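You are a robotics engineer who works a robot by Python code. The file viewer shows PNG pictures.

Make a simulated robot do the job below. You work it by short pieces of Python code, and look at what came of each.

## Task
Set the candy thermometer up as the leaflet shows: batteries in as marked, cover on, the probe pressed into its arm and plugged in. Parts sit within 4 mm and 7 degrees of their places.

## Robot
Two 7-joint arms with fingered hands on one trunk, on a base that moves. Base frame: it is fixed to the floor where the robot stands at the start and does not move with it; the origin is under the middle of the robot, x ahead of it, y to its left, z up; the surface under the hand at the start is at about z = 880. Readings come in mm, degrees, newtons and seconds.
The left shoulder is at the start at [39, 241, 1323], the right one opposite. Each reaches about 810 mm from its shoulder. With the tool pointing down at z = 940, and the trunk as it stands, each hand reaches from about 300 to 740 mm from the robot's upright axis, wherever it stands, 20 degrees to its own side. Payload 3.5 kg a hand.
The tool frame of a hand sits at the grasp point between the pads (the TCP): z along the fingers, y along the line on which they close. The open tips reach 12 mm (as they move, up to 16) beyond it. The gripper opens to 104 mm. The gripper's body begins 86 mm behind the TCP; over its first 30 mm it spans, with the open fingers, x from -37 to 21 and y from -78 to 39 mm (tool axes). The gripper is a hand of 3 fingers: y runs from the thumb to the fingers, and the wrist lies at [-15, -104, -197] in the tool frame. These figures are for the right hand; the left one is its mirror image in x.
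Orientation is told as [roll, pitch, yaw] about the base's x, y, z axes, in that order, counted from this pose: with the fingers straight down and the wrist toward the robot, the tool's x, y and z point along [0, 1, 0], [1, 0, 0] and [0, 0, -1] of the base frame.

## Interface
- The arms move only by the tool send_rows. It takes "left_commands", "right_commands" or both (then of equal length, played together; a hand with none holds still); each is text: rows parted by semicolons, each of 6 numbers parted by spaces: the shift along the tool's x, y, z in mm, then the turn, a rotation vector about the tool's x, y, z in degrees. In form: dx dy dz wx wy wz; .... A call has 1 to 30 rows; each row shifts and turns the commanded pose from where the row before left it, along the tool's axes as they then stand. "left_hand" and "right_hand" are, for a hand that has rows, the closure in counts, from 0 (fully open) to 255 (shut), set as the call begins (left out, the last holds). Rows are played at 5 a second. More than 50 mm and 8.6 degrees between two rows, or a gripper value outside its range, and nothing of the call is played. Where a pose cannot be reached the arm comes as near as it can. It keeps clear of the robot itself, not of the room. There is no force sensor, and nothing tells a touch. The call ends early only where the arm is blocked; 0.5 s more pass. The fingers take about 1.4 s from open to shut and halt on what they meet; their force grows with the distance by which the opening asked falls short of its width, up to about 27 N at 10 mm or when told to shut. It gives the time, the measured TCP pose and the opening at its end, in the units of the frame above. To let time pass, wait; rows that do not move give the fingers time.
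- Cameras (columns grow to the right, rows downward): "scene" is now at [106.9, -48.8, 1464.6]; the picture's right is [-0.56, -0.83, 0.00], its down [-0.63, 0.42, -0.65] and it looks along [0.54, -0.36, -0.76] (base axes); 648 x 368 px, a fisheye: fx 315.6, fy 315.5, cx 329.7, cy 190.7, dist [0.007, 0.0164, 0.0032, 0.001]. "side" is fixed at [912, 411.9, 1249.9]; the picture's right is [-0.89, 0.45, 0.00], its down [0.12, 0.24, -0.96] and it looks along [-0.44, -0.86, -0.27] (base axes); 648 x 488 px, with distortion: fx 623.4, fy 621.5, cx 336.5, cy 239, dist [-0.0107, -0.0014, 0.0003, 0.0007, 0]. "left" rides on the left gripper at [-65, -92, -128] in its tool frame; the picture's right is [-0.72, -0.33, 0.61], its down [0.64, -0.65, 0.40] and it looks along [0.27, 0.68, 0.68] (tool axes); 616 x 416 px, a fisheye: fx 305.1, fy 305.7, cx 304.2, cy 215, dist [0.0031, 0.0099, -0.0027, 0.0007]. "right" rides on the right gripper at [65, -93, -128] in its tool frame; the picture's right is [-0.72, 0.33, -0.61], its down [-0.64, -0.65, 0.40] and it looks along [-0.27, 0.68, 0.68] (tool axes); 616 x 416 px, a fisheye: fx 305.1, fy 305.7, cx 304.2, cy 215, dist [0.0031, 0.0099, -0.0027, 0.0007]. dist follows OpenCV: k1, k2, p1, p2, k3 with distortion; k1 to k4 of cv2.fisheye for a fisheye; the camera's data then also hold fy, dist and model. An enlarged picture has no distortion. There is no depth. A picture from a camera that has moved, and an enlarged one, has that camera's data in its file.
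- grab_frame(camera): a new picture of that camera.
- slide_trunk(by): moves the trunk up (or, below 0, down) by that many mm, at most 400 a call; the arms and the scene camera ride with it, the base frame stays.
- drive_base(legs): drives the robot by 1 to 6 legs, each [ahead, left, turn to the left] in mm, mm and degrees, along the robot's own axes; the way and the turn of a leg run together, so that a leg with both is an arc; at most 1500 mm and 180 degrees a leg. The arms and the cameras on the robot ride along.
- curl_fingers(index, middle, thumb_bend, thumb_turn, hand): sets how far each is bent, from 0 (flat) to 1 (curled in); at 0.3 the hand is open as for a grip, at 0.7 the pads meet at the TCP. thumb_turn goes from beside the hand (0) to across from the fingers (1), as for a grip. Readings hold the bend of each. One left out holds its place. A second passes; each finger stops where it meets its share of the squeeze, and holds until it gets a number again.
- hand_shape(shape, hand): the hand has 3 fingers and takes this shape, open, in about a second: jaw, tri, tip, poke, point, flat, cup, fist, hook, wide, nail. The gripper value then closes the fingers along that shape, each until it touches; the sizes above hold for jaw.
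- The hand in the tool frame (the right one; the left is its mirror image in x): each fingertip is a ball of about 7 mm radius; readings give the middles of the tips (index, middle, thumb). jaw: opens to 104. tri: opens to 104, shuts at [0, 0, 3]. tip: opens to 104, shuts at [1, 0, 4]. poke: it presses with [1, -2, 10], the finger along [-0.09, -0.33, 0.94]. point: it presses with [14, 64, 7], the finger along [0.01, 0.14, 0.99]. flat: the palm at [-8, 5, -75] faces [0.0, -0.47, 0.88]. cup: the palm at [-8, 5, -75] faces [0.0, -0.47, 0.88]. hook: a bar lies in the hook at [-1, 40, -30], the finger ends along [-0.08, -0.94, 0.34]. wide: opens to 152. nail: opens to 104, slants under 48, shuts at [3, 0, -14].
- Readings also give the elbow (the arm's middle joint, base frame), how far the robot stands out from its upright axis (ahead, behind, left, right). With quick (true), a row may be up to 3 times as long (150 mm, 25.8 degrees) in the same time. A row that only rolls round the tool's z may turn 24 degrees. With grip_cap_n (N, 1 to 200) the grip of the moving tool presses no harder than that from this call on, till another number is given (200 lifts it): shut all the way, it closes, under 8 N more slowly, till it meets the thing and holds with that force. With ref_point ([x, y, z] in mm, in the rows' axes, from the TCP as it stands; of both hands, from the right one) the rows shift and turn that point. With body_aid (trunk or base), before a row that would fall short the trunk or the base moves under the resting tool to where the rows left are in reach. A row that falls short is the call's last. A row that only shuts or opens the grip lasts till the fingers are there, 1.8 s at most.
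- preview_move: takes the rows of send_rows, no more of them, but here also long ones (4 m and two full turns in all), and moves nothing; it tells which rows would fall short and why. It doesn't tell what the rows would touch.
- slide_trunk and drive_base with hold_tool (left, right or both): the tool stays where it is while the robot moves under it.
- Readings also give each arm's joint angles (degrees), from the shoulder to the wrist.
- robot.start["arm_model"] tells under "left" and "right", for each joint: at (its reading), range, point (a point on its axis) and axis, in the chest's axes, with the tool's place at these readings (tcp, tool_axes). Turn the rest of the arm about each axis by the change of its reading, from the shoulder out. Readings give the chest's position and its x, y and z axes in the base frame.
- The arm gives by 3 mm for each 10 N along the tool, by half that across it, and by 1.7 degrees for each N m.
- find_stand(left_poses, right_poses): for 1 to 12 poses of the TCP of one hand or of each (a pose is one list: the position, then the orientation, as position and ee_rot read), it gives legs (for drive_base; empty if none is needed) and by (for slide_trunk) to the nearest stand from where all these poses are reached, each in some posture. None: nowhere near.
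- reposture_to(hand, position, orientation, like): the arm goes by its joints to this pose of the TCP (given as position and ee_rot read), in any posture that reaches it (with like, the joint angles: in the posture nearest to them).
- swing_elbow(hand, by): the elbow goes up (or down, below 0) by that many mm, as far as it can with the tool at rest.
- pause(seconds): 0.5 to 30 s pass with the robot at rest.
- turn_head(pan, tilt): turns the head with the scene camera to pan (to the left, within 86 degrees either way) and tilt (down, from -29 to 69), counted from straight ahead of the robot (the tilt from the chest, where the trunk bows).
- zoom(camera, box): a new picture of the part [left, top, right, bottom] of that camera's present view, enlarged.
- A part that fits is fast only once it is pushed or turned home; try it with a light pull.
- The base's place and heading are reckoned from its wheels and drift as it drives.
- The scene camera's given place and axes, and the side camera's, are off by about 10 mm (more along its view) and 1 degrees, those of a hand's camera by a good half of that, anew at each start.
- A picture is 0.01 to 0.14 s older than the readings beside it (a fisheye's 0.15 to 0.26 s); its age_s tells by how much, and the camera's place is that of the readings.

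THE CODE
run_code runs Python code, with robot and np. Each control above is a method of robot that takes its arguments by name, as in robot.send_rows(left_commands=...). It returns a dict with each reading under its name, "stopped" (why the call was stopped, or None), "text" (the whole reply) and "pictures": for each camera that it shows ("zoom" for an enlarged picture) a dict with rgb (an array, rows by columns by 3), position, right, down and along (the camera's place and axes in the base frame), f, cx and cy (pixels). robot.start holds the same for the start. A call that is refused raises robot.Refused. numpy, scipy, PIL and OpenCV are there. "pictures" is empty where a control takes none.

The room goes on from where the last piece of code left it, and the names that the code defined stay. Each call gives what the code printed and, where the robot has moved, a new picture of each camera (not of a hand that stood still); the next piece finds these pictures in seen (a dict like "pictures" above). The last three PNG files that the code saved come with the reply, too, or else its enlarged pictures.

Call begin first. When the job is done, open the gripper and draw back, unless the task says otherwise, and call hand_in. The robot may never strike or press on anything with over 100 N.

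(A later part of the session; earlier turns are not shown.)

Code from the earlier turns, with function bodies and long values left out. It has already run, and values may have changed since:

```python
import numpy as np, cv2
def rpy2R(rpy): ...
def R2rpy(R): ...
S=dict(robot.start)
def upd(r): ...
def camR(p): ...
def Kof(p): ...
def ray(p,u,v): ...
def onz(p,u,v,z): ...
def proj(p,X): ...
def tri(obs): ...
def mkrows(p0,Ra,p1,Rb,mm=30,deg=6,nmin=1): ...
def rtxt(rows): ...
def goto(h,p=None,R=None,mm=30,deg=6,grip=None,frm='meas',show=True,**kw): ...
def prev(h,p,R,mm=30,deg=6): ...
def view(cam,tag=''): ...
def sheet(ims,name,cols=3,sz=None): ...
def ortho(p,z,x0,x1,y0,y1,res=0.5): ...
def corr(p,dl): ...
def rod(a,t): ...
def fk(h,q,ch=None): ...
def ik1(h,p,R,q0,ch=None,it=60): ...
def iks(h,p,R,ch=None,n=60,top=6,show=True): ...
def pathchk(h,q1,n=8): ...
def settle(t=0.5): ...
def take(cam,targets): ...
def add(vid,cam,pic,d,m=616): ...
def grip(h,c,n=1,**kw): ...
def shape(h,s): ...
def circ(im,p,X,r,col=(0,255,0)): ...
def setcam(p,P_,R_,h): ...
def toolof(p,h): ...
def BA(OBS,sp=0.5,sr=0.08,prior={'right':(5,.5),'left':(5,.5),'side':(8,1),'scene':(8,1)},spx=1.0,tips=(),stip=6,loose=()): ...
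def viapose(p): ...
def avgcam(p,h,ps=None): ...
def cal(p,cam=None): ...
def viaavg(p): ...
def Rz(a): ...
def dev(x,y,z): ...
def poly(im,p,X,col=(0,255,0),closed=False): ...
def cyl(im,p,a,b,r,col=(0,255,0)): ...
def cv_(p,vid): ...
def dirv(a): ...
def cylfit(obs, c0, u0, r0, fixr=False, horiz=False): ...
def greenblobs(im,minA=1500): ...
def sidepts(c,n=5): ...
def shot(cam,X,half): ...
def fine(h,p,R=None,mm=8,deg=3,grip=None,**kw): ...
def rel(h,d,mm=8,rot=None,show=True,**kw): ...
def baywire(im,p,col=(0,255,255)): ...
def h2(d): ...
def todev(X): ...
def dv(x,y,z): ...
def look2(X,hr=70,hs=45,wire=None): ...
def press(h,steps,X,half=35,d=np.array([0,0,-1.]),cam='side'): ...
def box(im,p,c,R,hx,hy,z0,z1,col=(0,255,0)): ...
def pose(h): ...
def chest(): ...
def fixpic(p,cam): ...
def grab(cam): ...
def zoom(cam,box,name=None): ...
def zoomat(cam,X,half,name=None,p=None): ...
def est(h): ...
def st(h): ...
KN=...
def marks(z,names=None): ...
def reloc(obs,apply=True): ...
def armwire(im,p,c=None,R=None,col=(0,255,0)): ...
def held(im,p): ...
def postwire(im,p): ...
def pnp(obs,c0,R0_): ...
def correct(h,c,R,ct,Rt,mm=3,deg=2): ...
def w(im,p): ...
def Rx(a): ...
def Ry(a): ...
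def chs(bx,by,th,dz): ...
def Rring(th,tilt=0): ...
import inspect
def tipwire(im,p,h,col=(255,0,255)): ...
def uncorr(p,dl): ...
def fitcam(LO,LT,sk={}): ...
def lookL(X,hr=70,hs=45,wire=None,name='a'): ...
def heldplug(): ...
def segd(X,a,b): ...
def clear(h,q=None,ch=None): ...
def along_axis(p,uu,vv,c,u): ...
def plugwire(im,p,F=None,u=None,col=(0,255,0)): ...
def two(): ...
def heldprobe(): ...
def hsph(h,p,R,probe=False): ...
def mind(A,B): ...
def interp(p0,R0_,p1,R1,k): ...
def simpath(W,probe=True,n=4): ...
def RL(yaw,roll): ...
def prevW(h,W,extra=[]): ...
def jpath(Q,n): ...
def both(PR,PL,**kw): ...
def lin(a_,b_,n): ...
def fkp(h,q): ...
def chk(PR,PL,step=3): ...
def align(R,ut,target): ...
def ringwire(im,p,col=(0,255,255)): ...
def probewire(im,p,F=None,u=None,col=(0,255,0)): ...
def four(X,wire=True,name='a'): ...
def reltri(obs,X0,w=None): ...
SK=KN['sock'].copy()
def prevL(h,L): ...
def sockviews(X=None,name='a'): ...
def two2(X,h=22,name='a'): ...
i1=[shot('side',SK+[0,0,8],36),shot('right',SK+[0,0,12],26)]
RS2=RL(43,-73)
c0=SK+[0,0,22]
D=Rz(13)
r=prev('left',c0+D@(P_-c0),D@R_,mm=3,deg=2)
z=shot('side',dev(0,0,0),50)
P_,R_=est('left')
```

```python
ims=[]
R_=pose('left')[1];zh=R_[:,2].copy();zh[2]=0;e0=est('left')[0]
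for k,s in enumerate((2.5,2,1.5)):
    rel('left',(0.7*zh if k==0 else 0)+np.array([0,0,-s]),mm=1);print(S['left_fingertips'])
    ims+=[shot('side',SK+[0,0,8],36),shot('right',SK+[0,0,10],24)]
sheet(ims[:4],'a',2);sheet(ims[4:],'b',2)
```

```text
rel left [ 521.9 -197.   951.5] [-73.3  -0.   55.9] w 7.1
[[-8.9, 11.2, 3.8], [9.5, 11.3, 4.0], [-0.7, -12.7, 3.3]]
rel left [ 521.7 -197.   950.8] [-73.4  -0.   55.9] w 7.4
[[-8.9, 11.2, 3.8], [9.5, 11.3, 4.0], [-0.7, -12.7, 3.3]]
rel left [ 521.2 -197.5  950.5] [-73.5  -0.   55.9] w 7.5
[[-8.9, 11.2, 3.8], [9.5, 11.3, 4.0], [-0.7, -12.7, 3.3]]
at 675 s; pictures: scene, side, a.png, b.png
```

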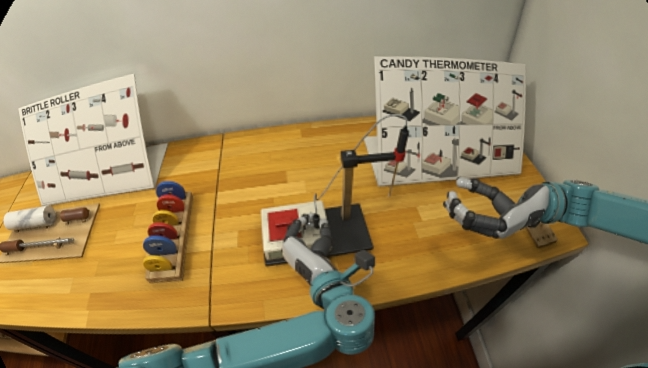

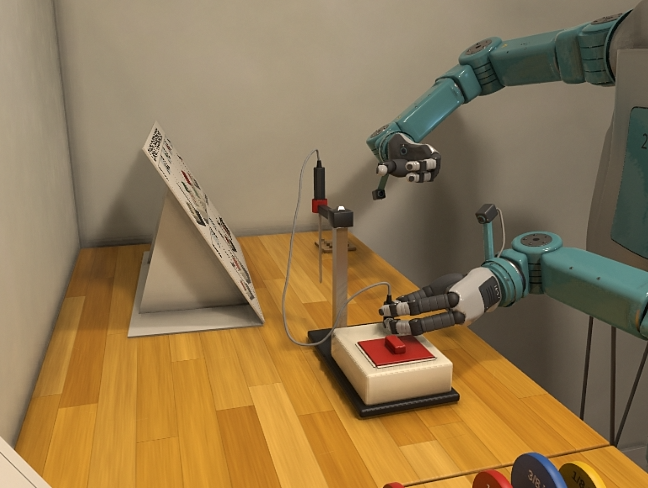

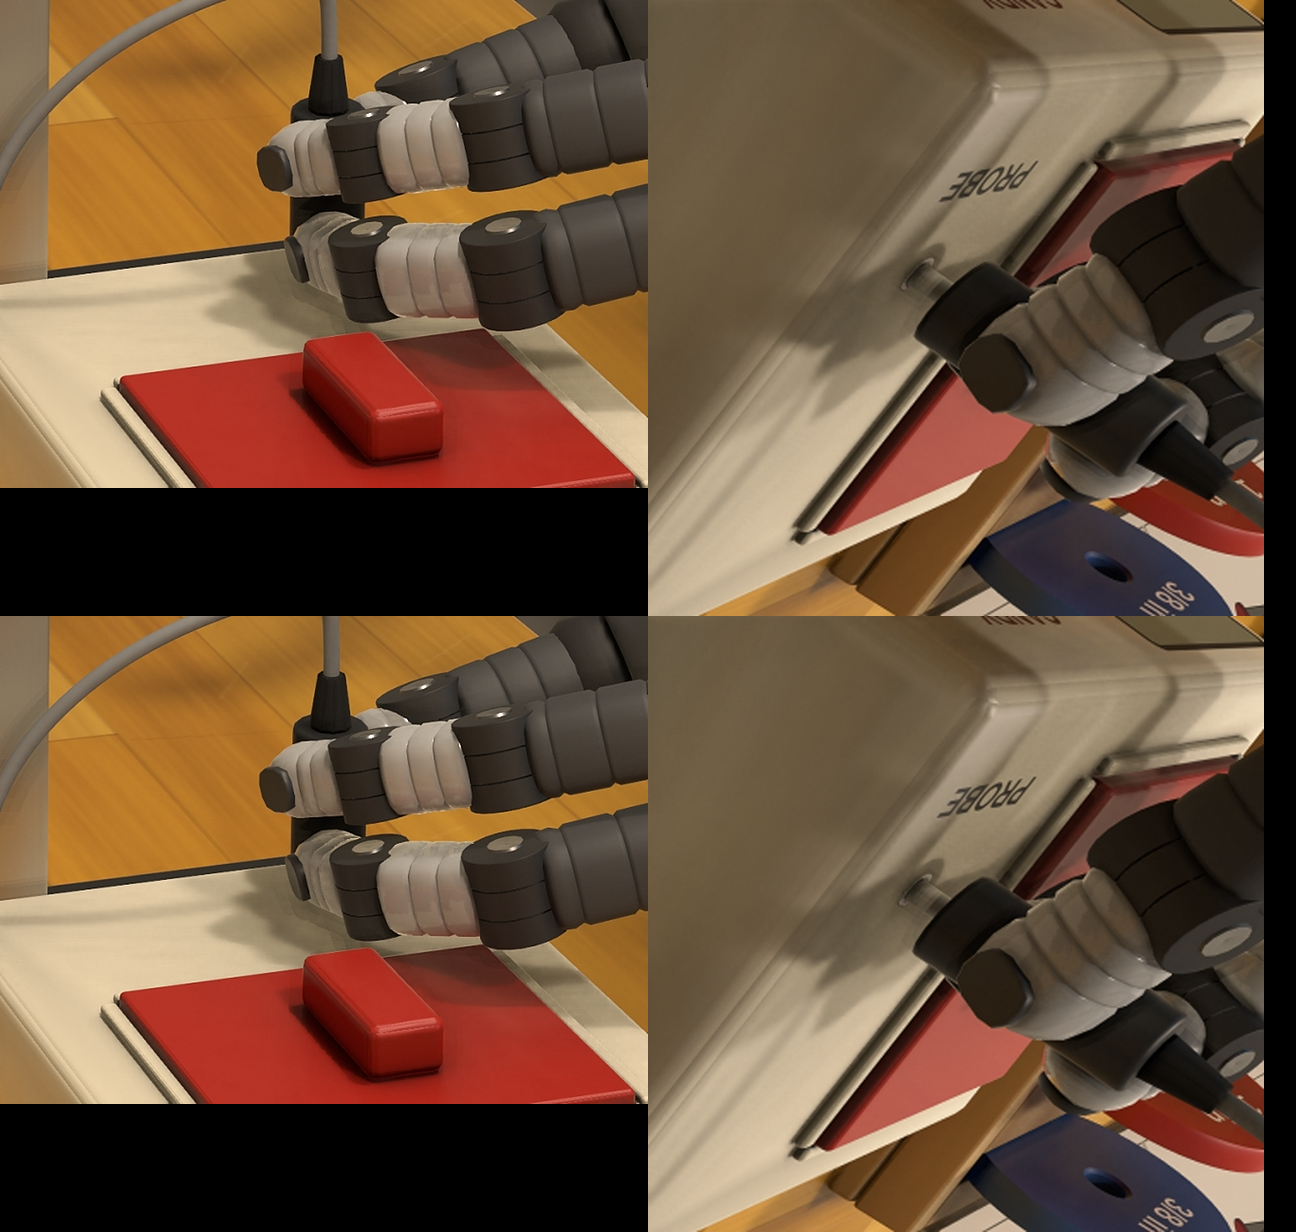

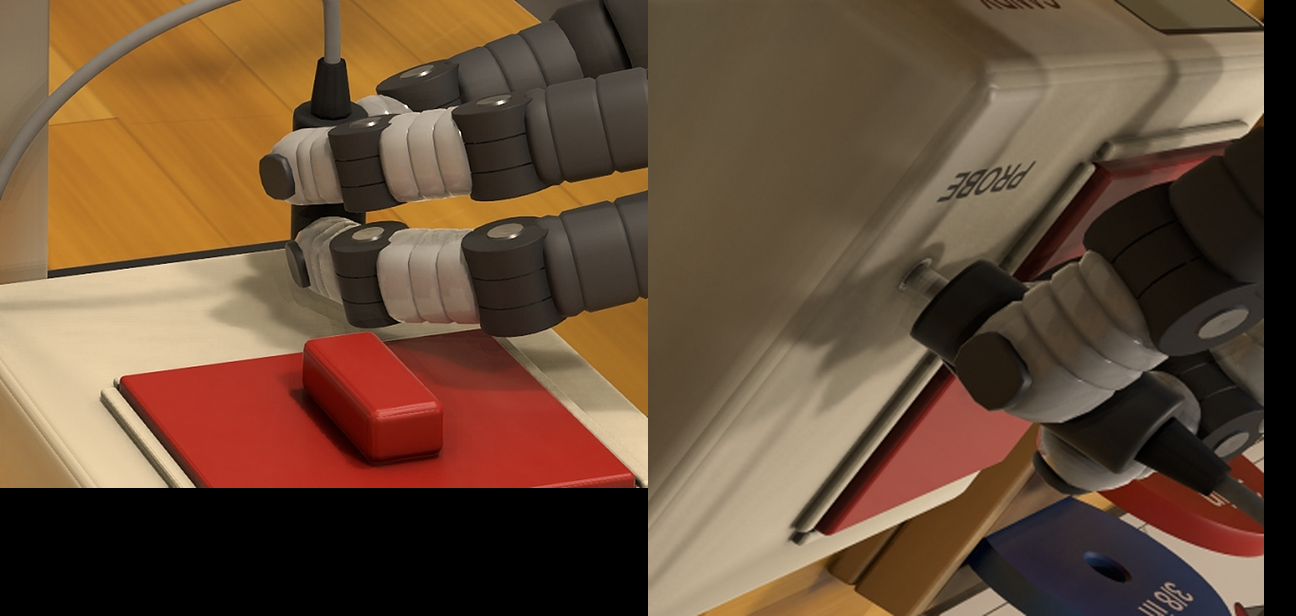

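```python
z1=zoom('scene',[455,135,495,170]);z2=zoom('scene',[418,140,458,178])
p=grab('scene');X=SK+[0,0,14];uu,vv=proj(p,X)[0];uu-=7;vv+=4;z3=zoom('scene',[uu-36,vv-31,uu+36,vv+31])
z4=shot('left',X,55);im=z4['rgb'].copy();plugwire(im,z4,SK+[0,0,4],np.array([0,0,-1.]))
sheet([z1,z2,z3,im],'a',2)
a=shot('side',SK+[0,0,20],30);b=shot('right',SK+[0,0,18],26);ims=[a['rgb'].copy(),b['rgb'].copy()]
for im,z in zip(ims,(a,b)):plugwire(im,z,SK+[0,0,4],np.array([0,0,-1.]))
sheet(ims,'b',2)
```

```text
at 675 s; pictures: a.png, b.png
```

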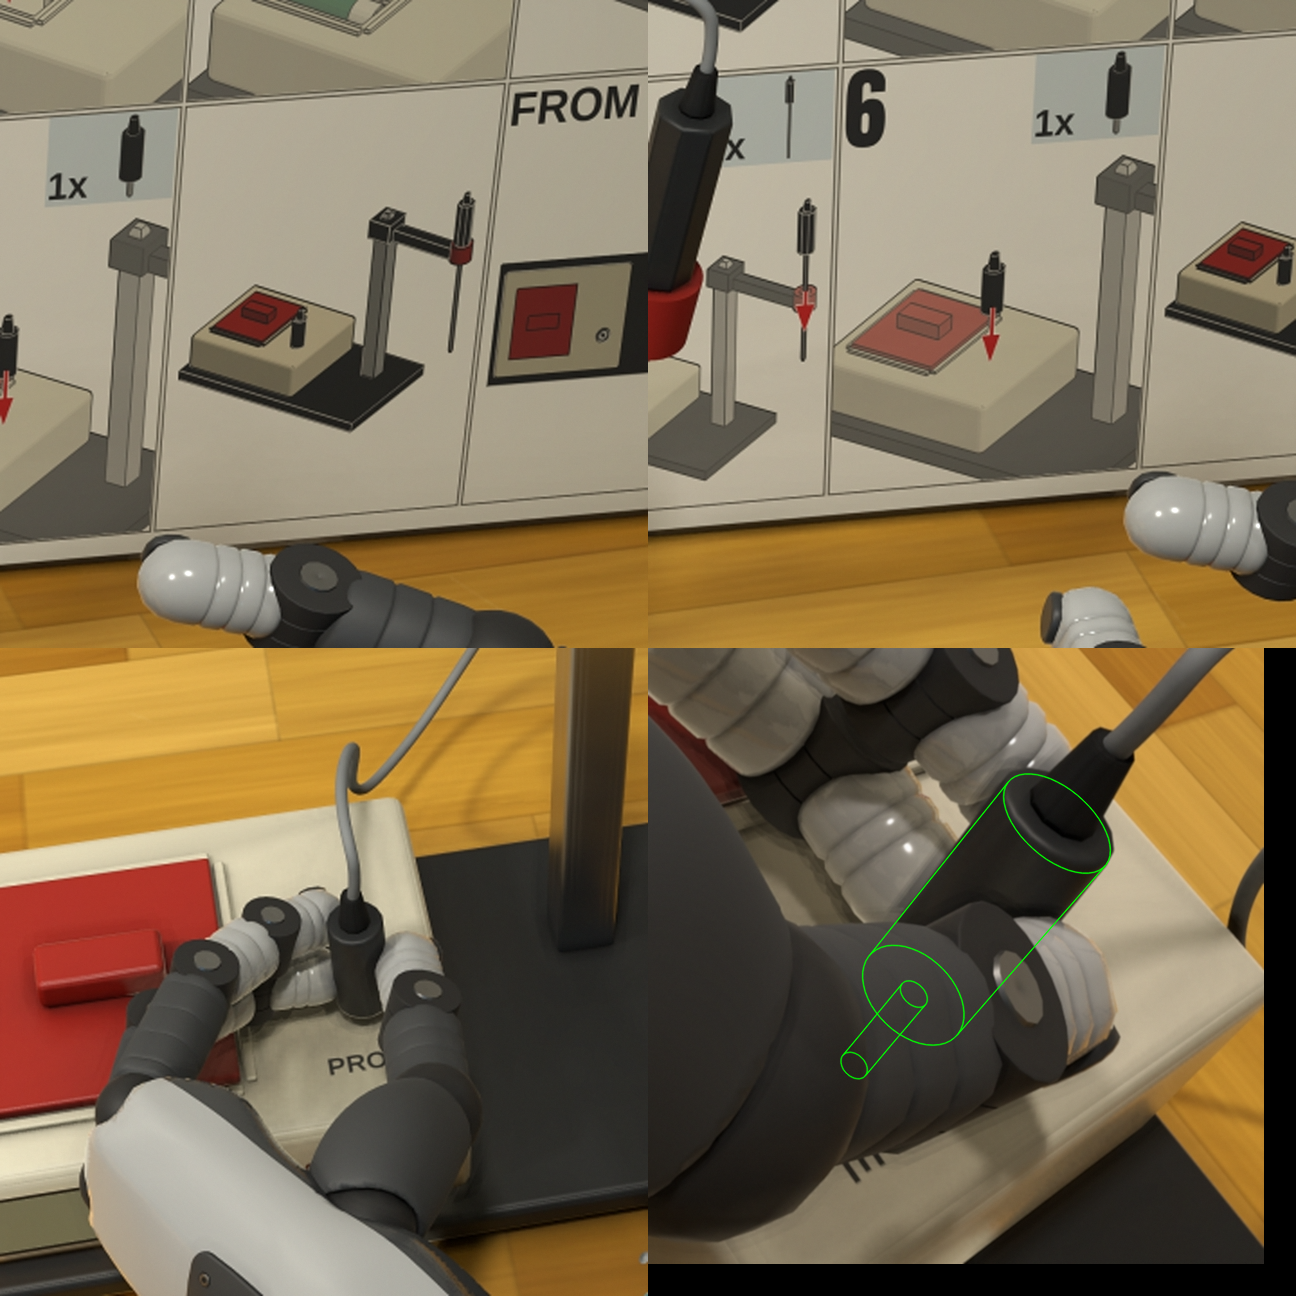

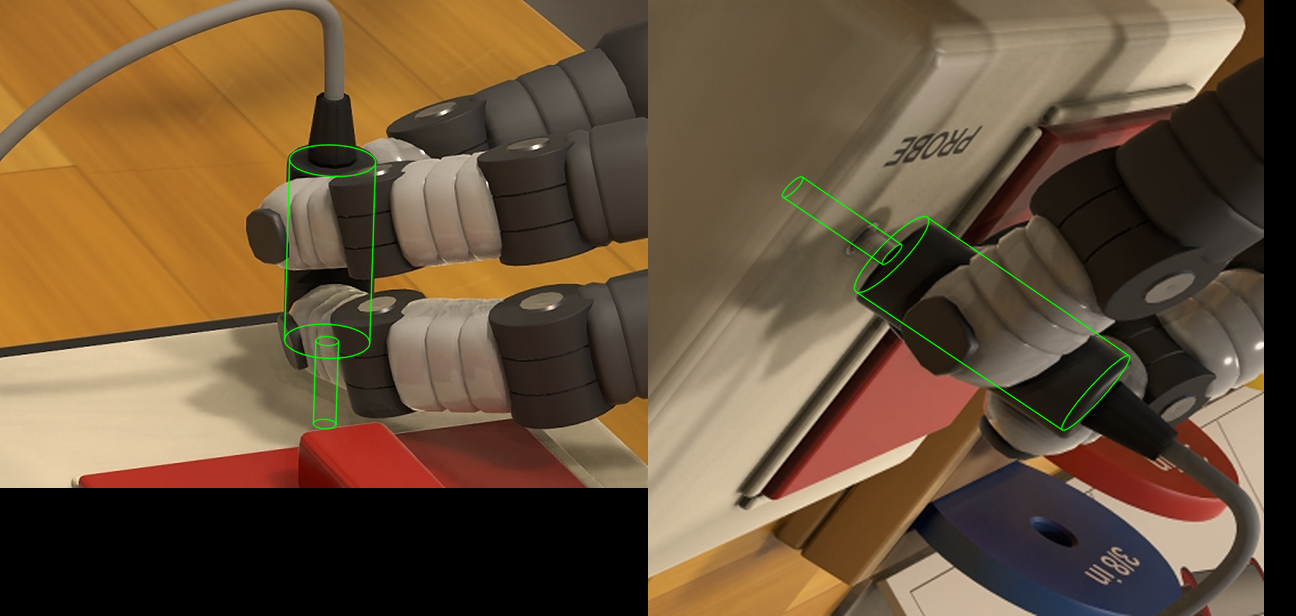

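```python
ims=[]
def twist(deg):
    P_,R_=pose('left');c0=SK+[0,0,22];D=Rz(deg);rel('left',c0+D@(P_-c0)-P_,rot=[0,0,deg],show=False)
def pv(): 
    settle();e=est('left');print(e[0],R2rpy(e[1]),S['left_fingertips']);return [shot('side',SK+[0,0,20],30),shot('right',SK+[0,0,8],18)]
R_=pose('left')[1];zh=R_[:,2].copy();zh[2]=0;yh=R_[:,1]
twist(-3);twist(3);ims+=pv()
for d in(-0.9*yh,1.8*yh,-0.9*yh,0.8*zh,-1.6*zh,0.8*zh): rel('left',d,show=False)
ims+=pv()
sheet(ims,'a',2)
```

```text
[ 521.5 -197.5  950.1] [-73.3   0.1  56. ] [[-7.3, 11.3, 3.4], [9.5, 11.3, 4.0], [-0.7, -12.7, 3.3]]
[ 520.3 -196.7  950.4] [-73.3   0.3  56. ] [[-7.3, 11.3, 3.4], [8.6, 10.9, 3.3], [-0.6, -11.4, 3.1]]
at 680 s; pictures: scene, side, a.png
```

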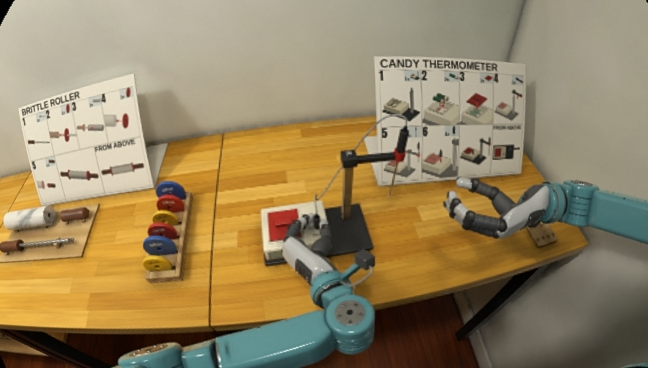

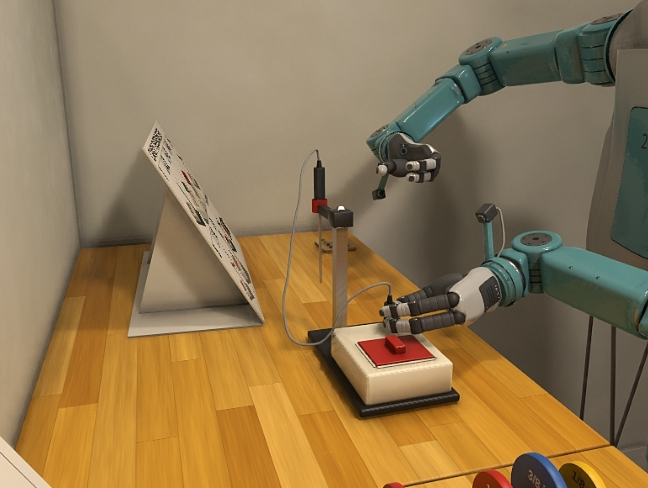

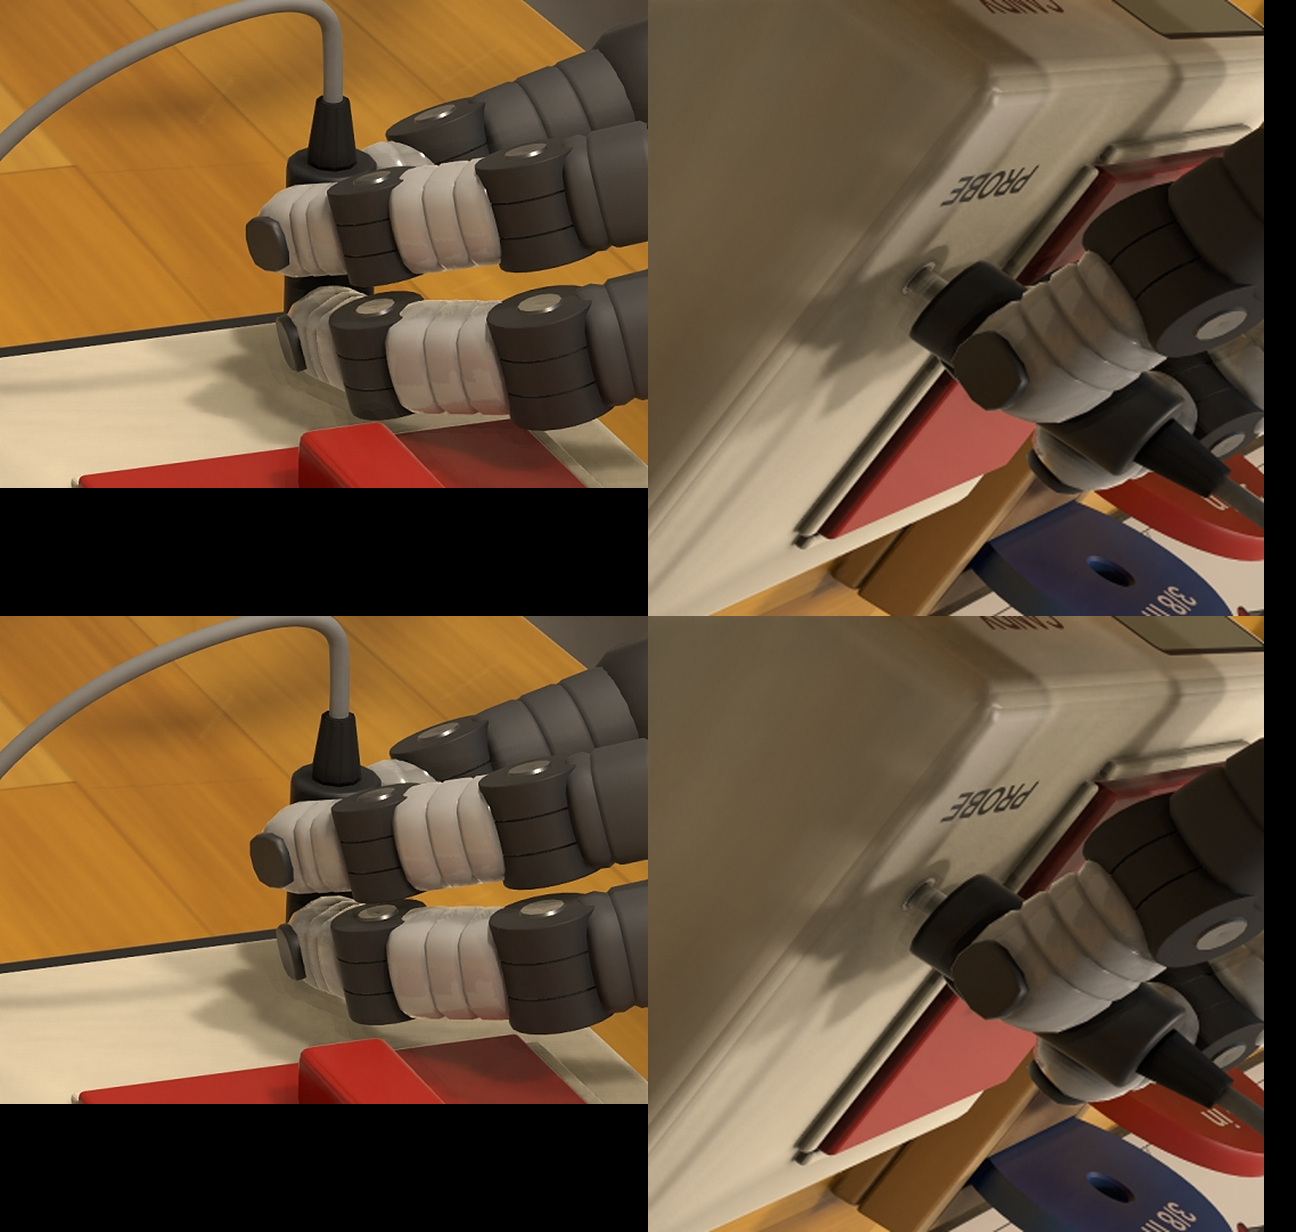

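```python
ims=[]
rel('left',0.6*zh+[0,0,-1],mm=1,show=False,grip_cap_n=27);rel('left',[0,0,-1],mm=1,show=False)
ims+=pv()
twist(-4);twist(4);ims+=pv()
sheet(ims,'a',2)
```

```text
[ 522.5 -198.7  949.6] [-73.3   0.2  56. ] [[-7.3, 11.3, 3.4], [8.6, 10.9, 3.3], [0.1, -10.2, 2.9]]
[ 520.9 -197.6  946.9] [-73.3   0.   56.1] [[-7.3, 11.3, 3.4], [8.6, 10.9, 3.3], [0.1, -10.2, 2.9]]
at 684 s; pictures: scene, side, a.png
```

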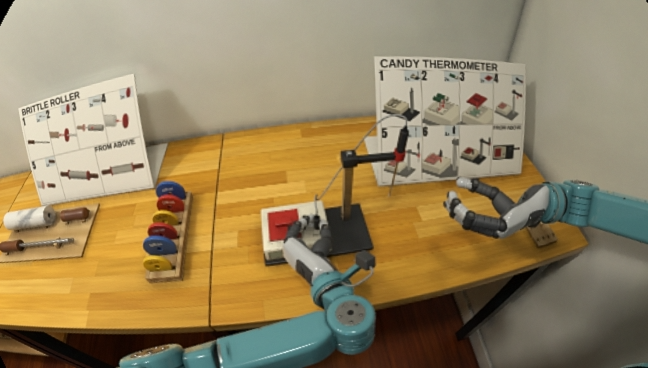

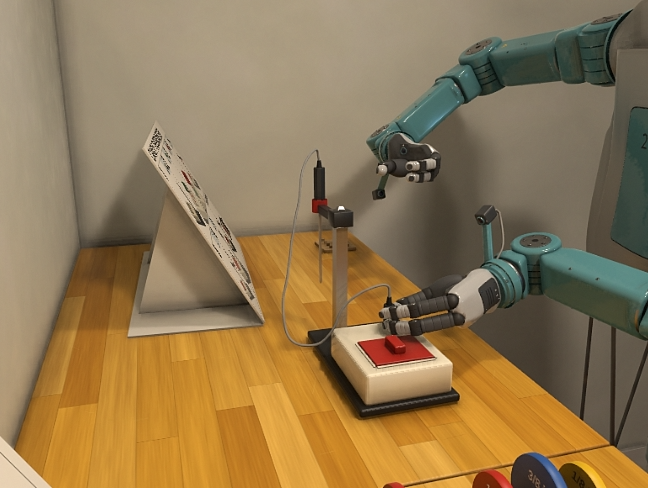

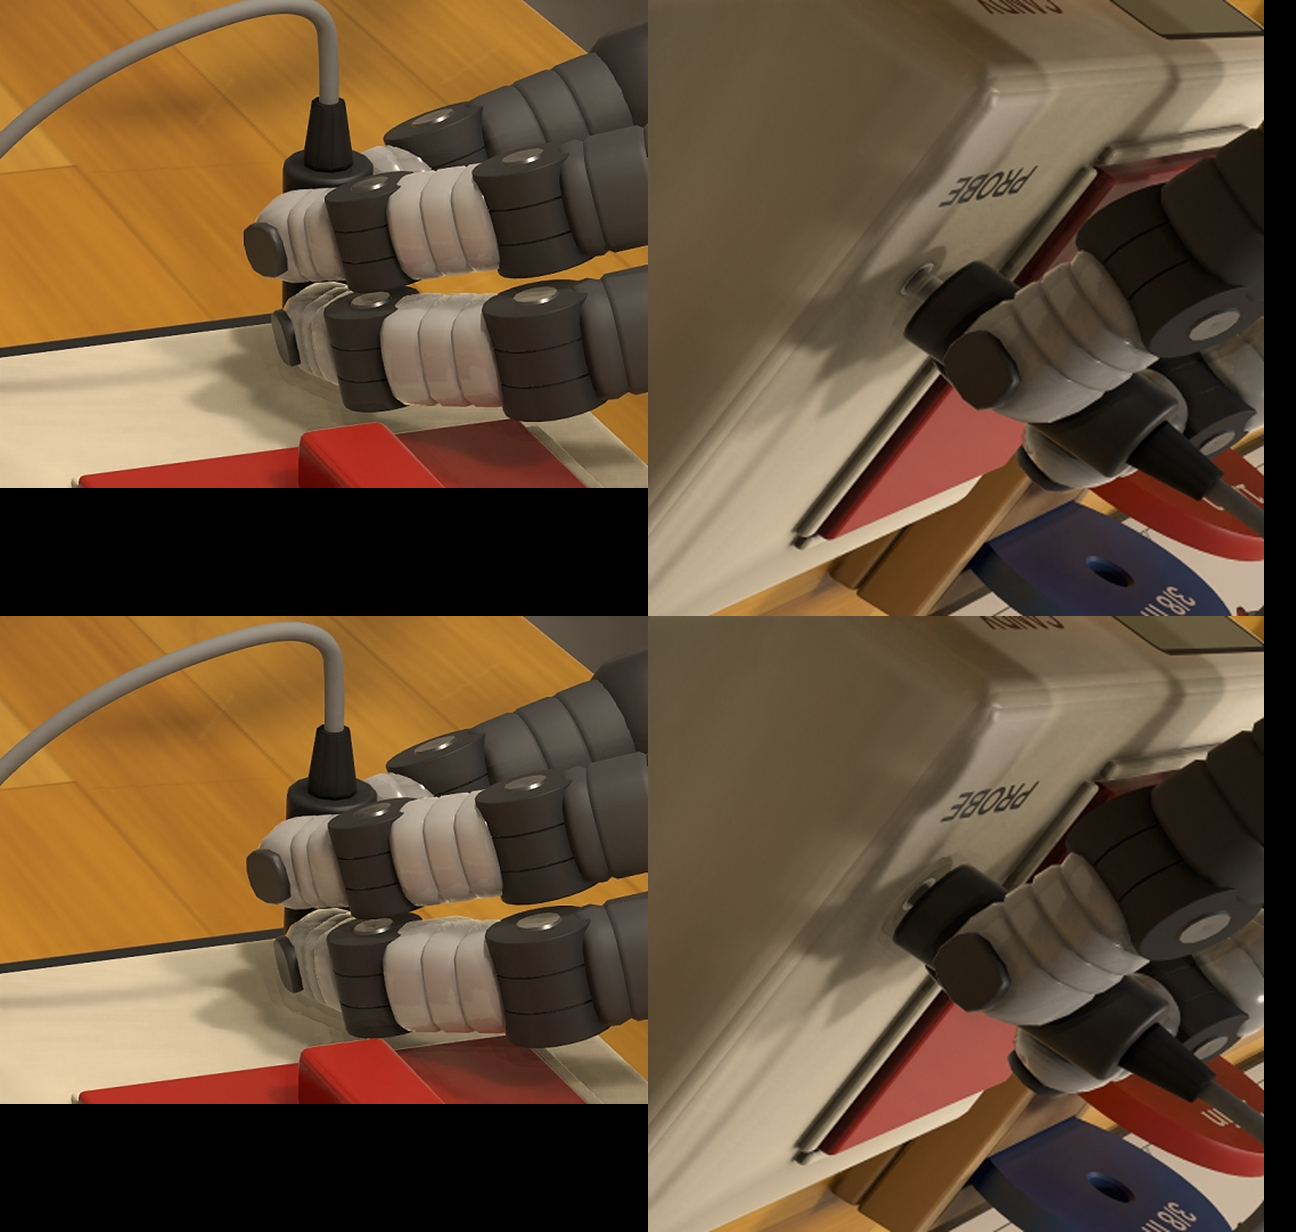

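```python
ims=[]
rel('left',[0,0,-2],mm=1,show=False)
twist(-4);twist(4);ims+=pv()
twist(-4);twist(4);ims+=pv()
sheet(ims,'a',2)
```

```text
[ 521.1 -198.1  946.2] [-73.3   0.2  56. ] [[-6.8, 10.6, 3.5], [8.6, 10.9, 3.3], [0.1, -10.2, 2.9]]
[ 520.8 -198.   945.3] [-73.4   0.2  56. ] [[-8.1, 10.1, 4.0], [5.2, 10.6, 2.9], [0.4, -11.7, 3.1]]
at 689 s; pictures: scene, left, side, a.png
```

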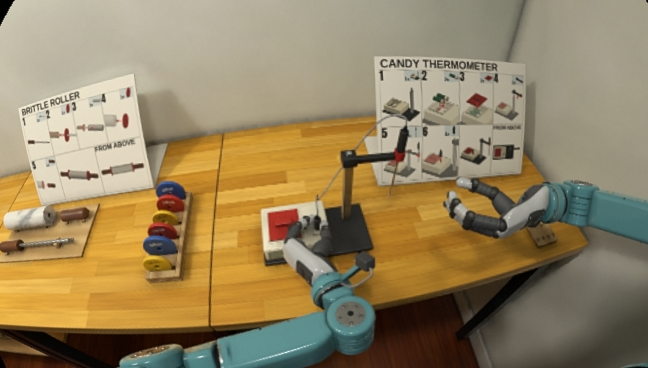

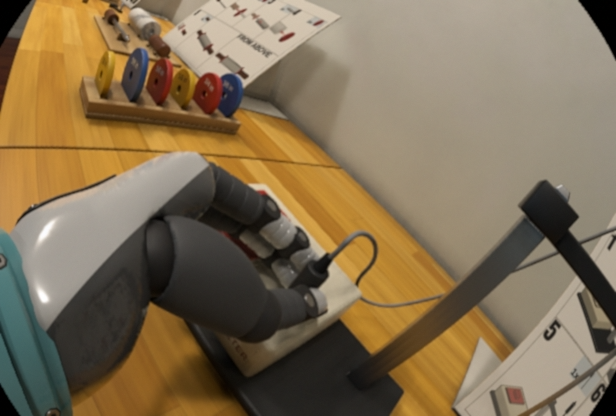

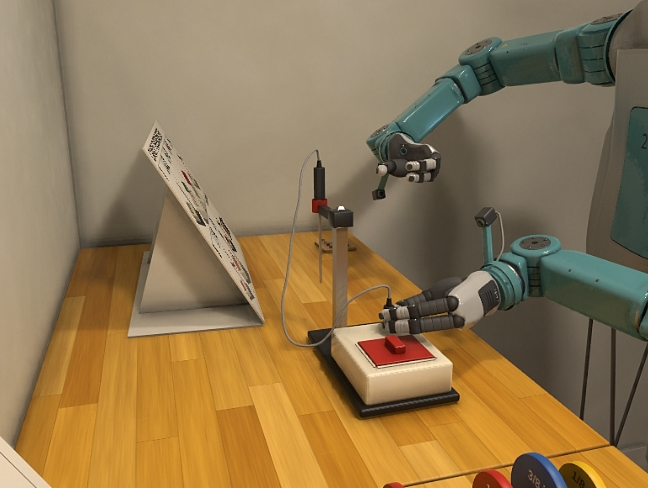

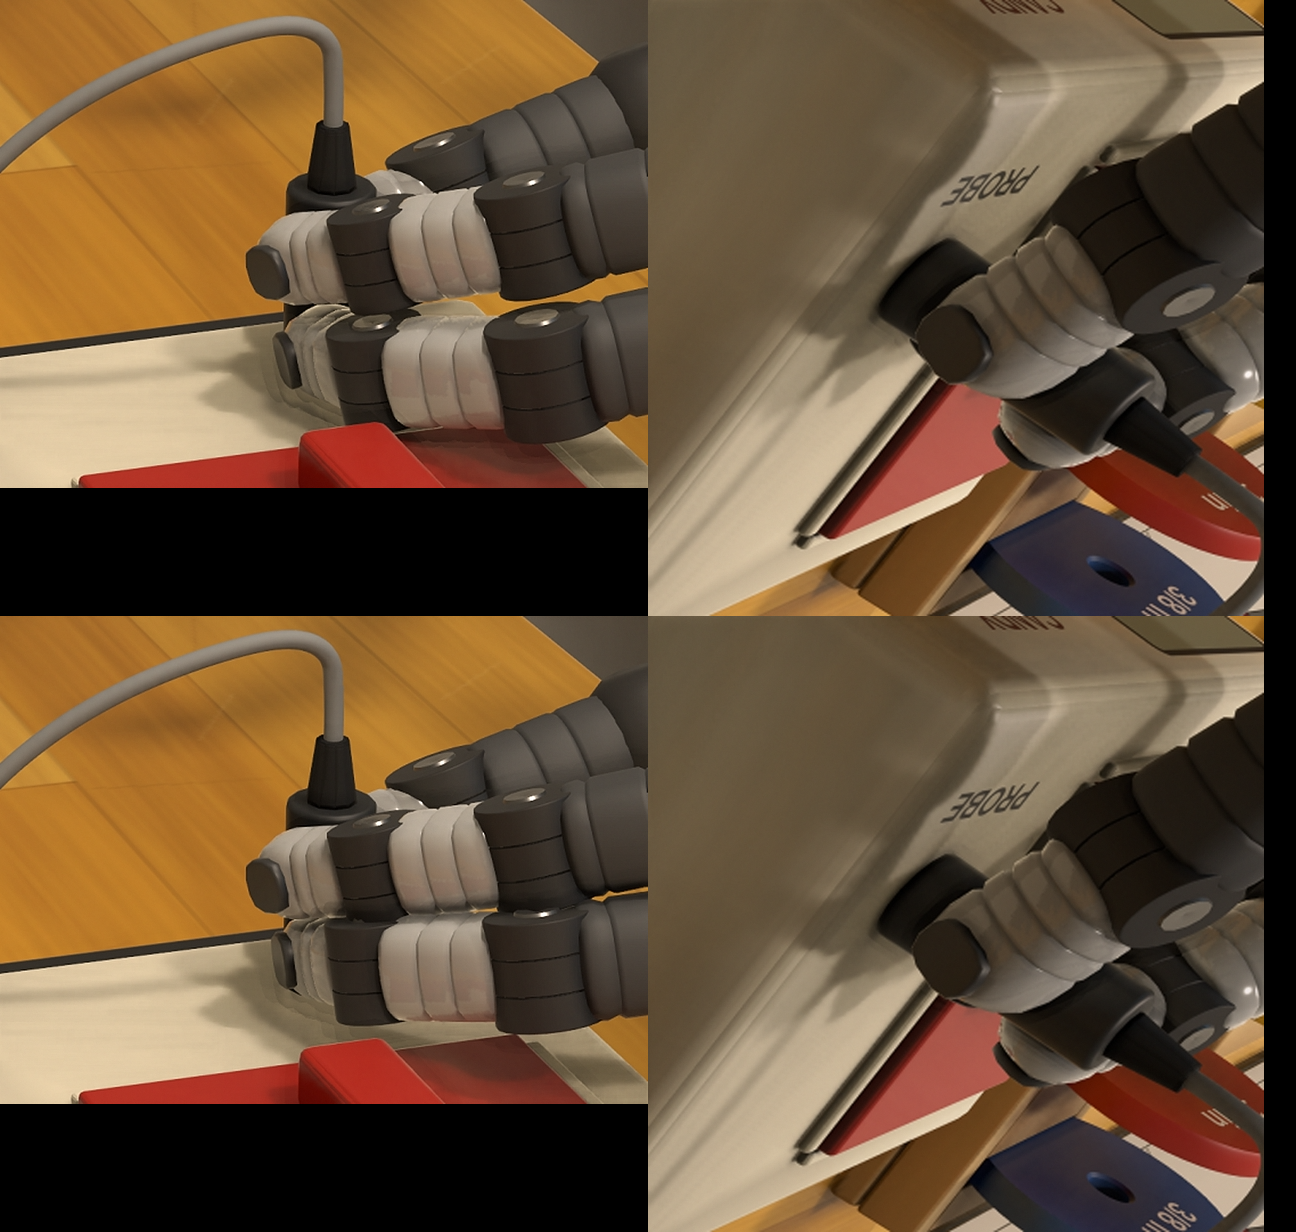

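```python
ims=[]
rel('left',[0,0,3.5],mm=1,show=False);ims+=pv()
rel('left',[0,0,1.8],mm=1,show=False);ims+=pv()
sheet(ims,'a',2)
```

```text
[ 522.1 -198.4  947.5] [-73.   -0.3  55.7] [[-10.6, 10.1, 4.2], [11.0, 10.6, 3.8], [2.2, -11.8, 2.9]]
[ 522.1 -197.9  948.5] [-72.9  -0.3  55.9] [[-7.8, 9.3, 4.4], [11.0, 10.6, 3.8], [1.8, -11.3, 3.2]]
at 691 s; pictures: scene, left, side, a.png
```

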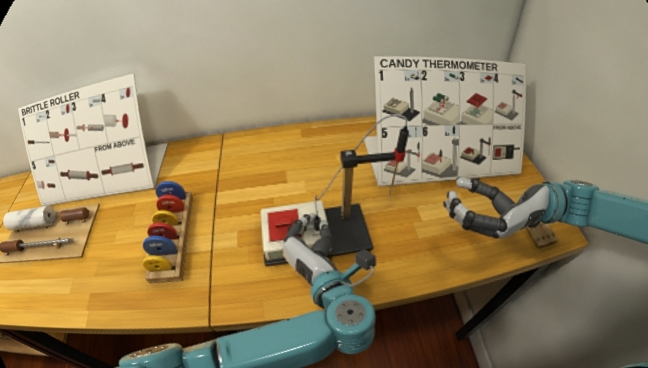

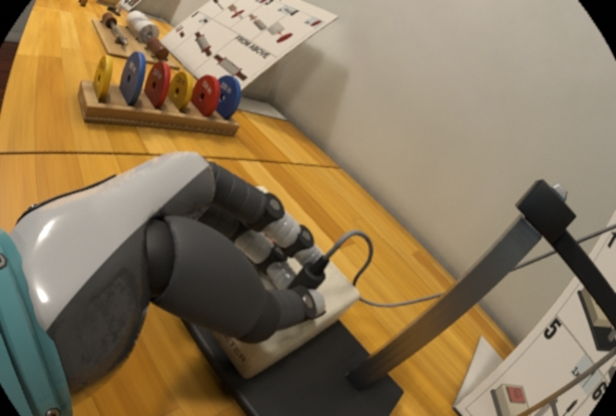

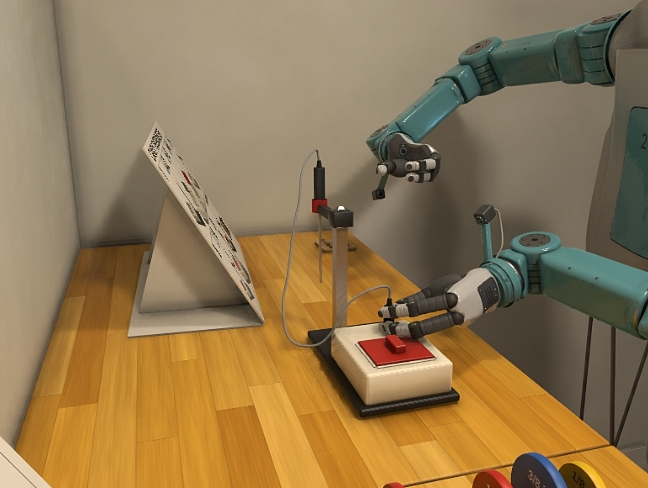

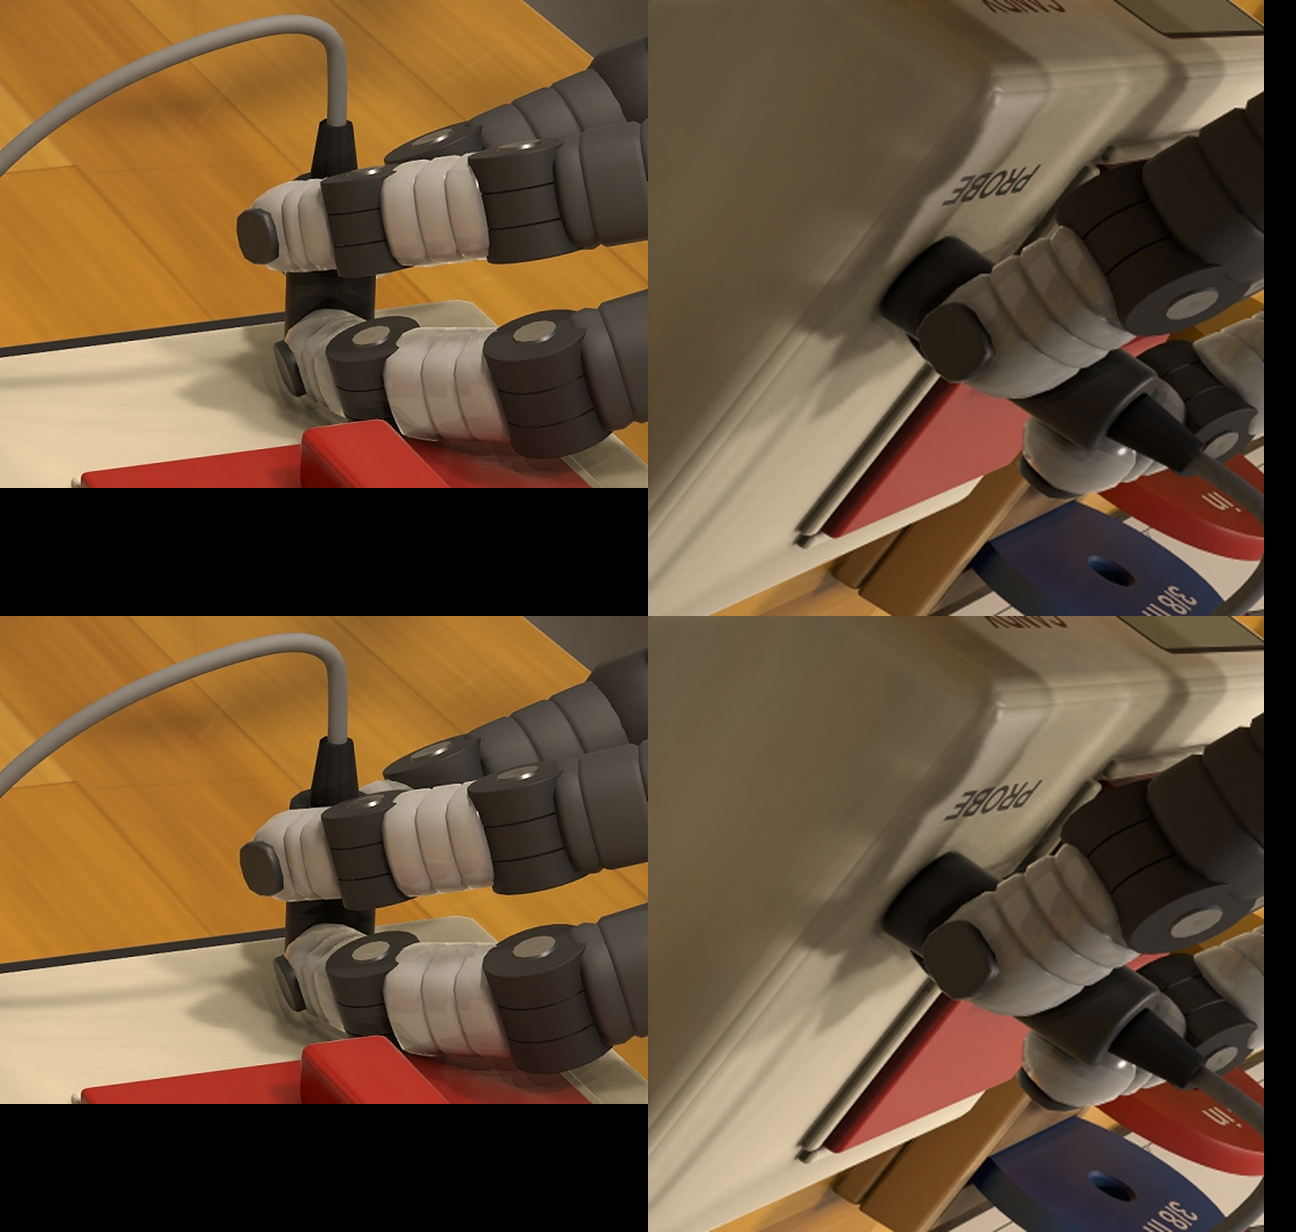

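```python
grip('left',213,n=2);settle();print(S['left_gripper_width'],S['left_fingertips']);i1=shot('side',SK+[0,10,12],40)
R_=pose('left')[1];zh=R_[:,2].copy();zh[2]=0
rel('left',-3*zh+[0,0,9],mm=2,show=False);i2=shot('side',SK+[0,10,12],40)
rel('left',-16*zh+[0,0,9],mm=4,show=False)
rel('left',-30*zh+[0,0,35],mm=10);st('left')
i3=shot('side',SK+[0,10,12],40);i4=shot('right',SK+[0,0,12],26)
sheet([i1,i2,i3,i4],'a',2)
```

```text
18.8 [[-7.4, 15.4, 4.0], [10.4, 15.5, 4.4], [1.8, -17.4, 2.1]]
rel left [ 483.3 -170.  1001.5] [-73.1   0.1  56. ] w 16.4
left [ 483.6 -170.  1001.9] [-73.1  -0.   56. ] w 16.4 elb [ 276.  128. 1000.] q [ 29.   2. -78. 102. 126. 102. -23.]
at 698 s; pictures: scene, left, side, a.png
```

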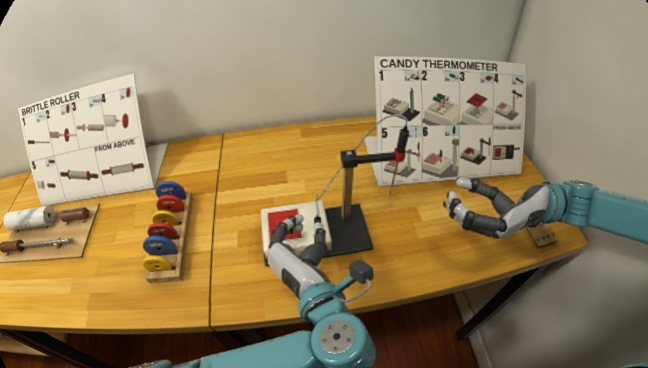

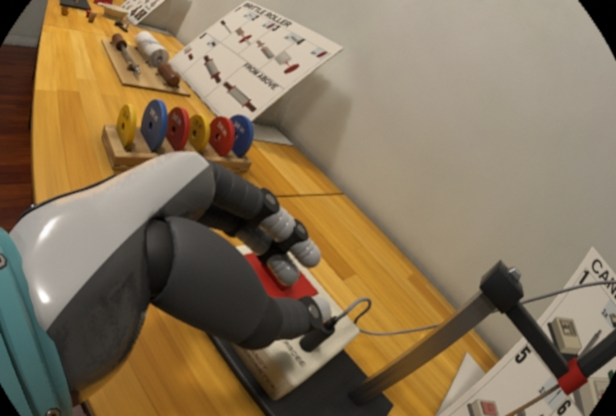

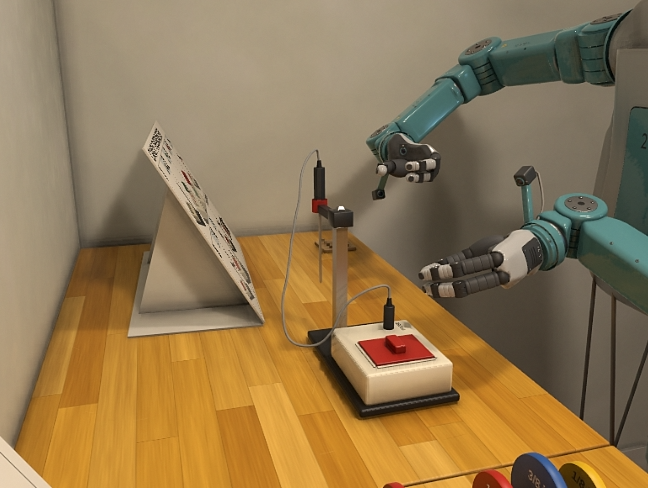

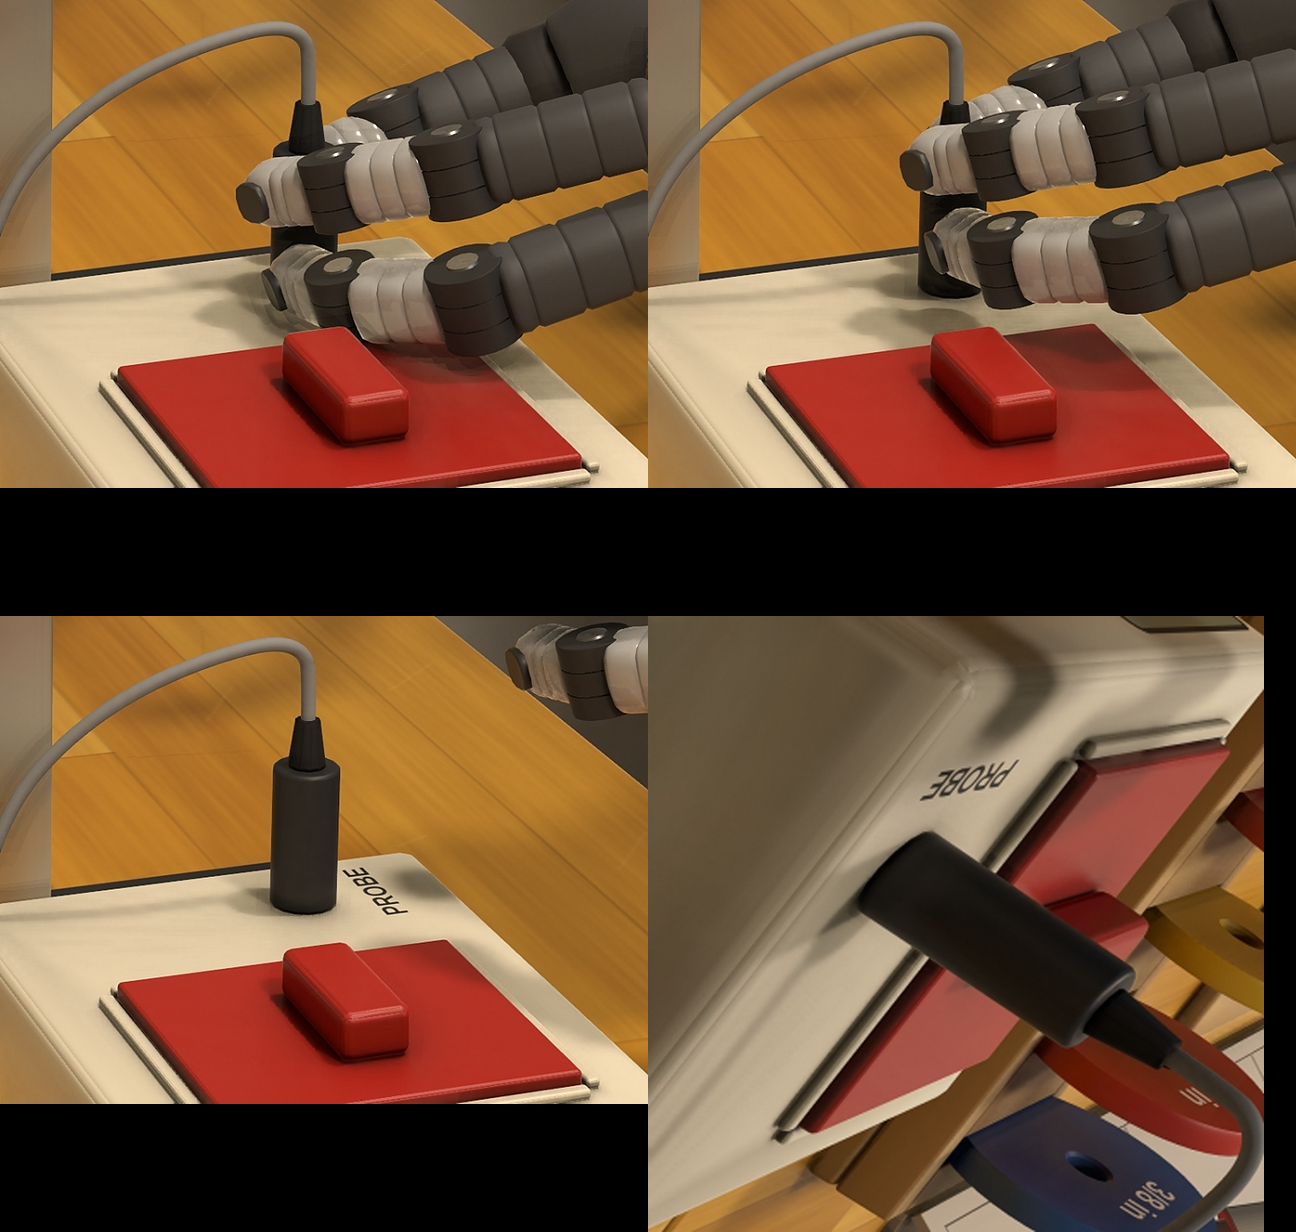

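```python
d=shot('side',KN['sock'],60);e=shot('side',dev(0,0,0),50);f=shot('right',dev(0,-10,0),30)
p=grab('scene');uu,vv=proj(p,dev(0,0,0))[0];uu-=7;vv+=4;g=zoom('scene',[uu-36,vv-31,uu+36,vv+31])
sheet([marks(d,['cB','cC','sock']),marks(e,['cB','cC']),f,g],'a',2)
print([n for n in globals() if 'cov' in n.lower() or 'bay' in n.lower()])
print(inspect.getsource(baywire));print(todev(KN['cB']),todev(KN['cC']))
```

```text
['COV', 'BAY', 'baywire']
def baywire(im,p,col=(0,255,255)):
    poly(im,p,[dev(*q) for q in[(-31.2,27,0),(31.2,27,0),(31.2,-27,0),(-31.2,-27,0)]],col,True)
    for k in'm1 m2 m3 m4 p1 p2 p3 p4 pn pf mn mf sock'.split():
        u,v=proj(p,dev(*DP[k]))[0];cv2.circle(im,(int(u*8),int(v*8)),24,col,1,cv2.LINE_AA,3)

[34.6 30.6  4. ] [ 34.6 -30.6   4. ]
at 698 s; pictures: a.png
```

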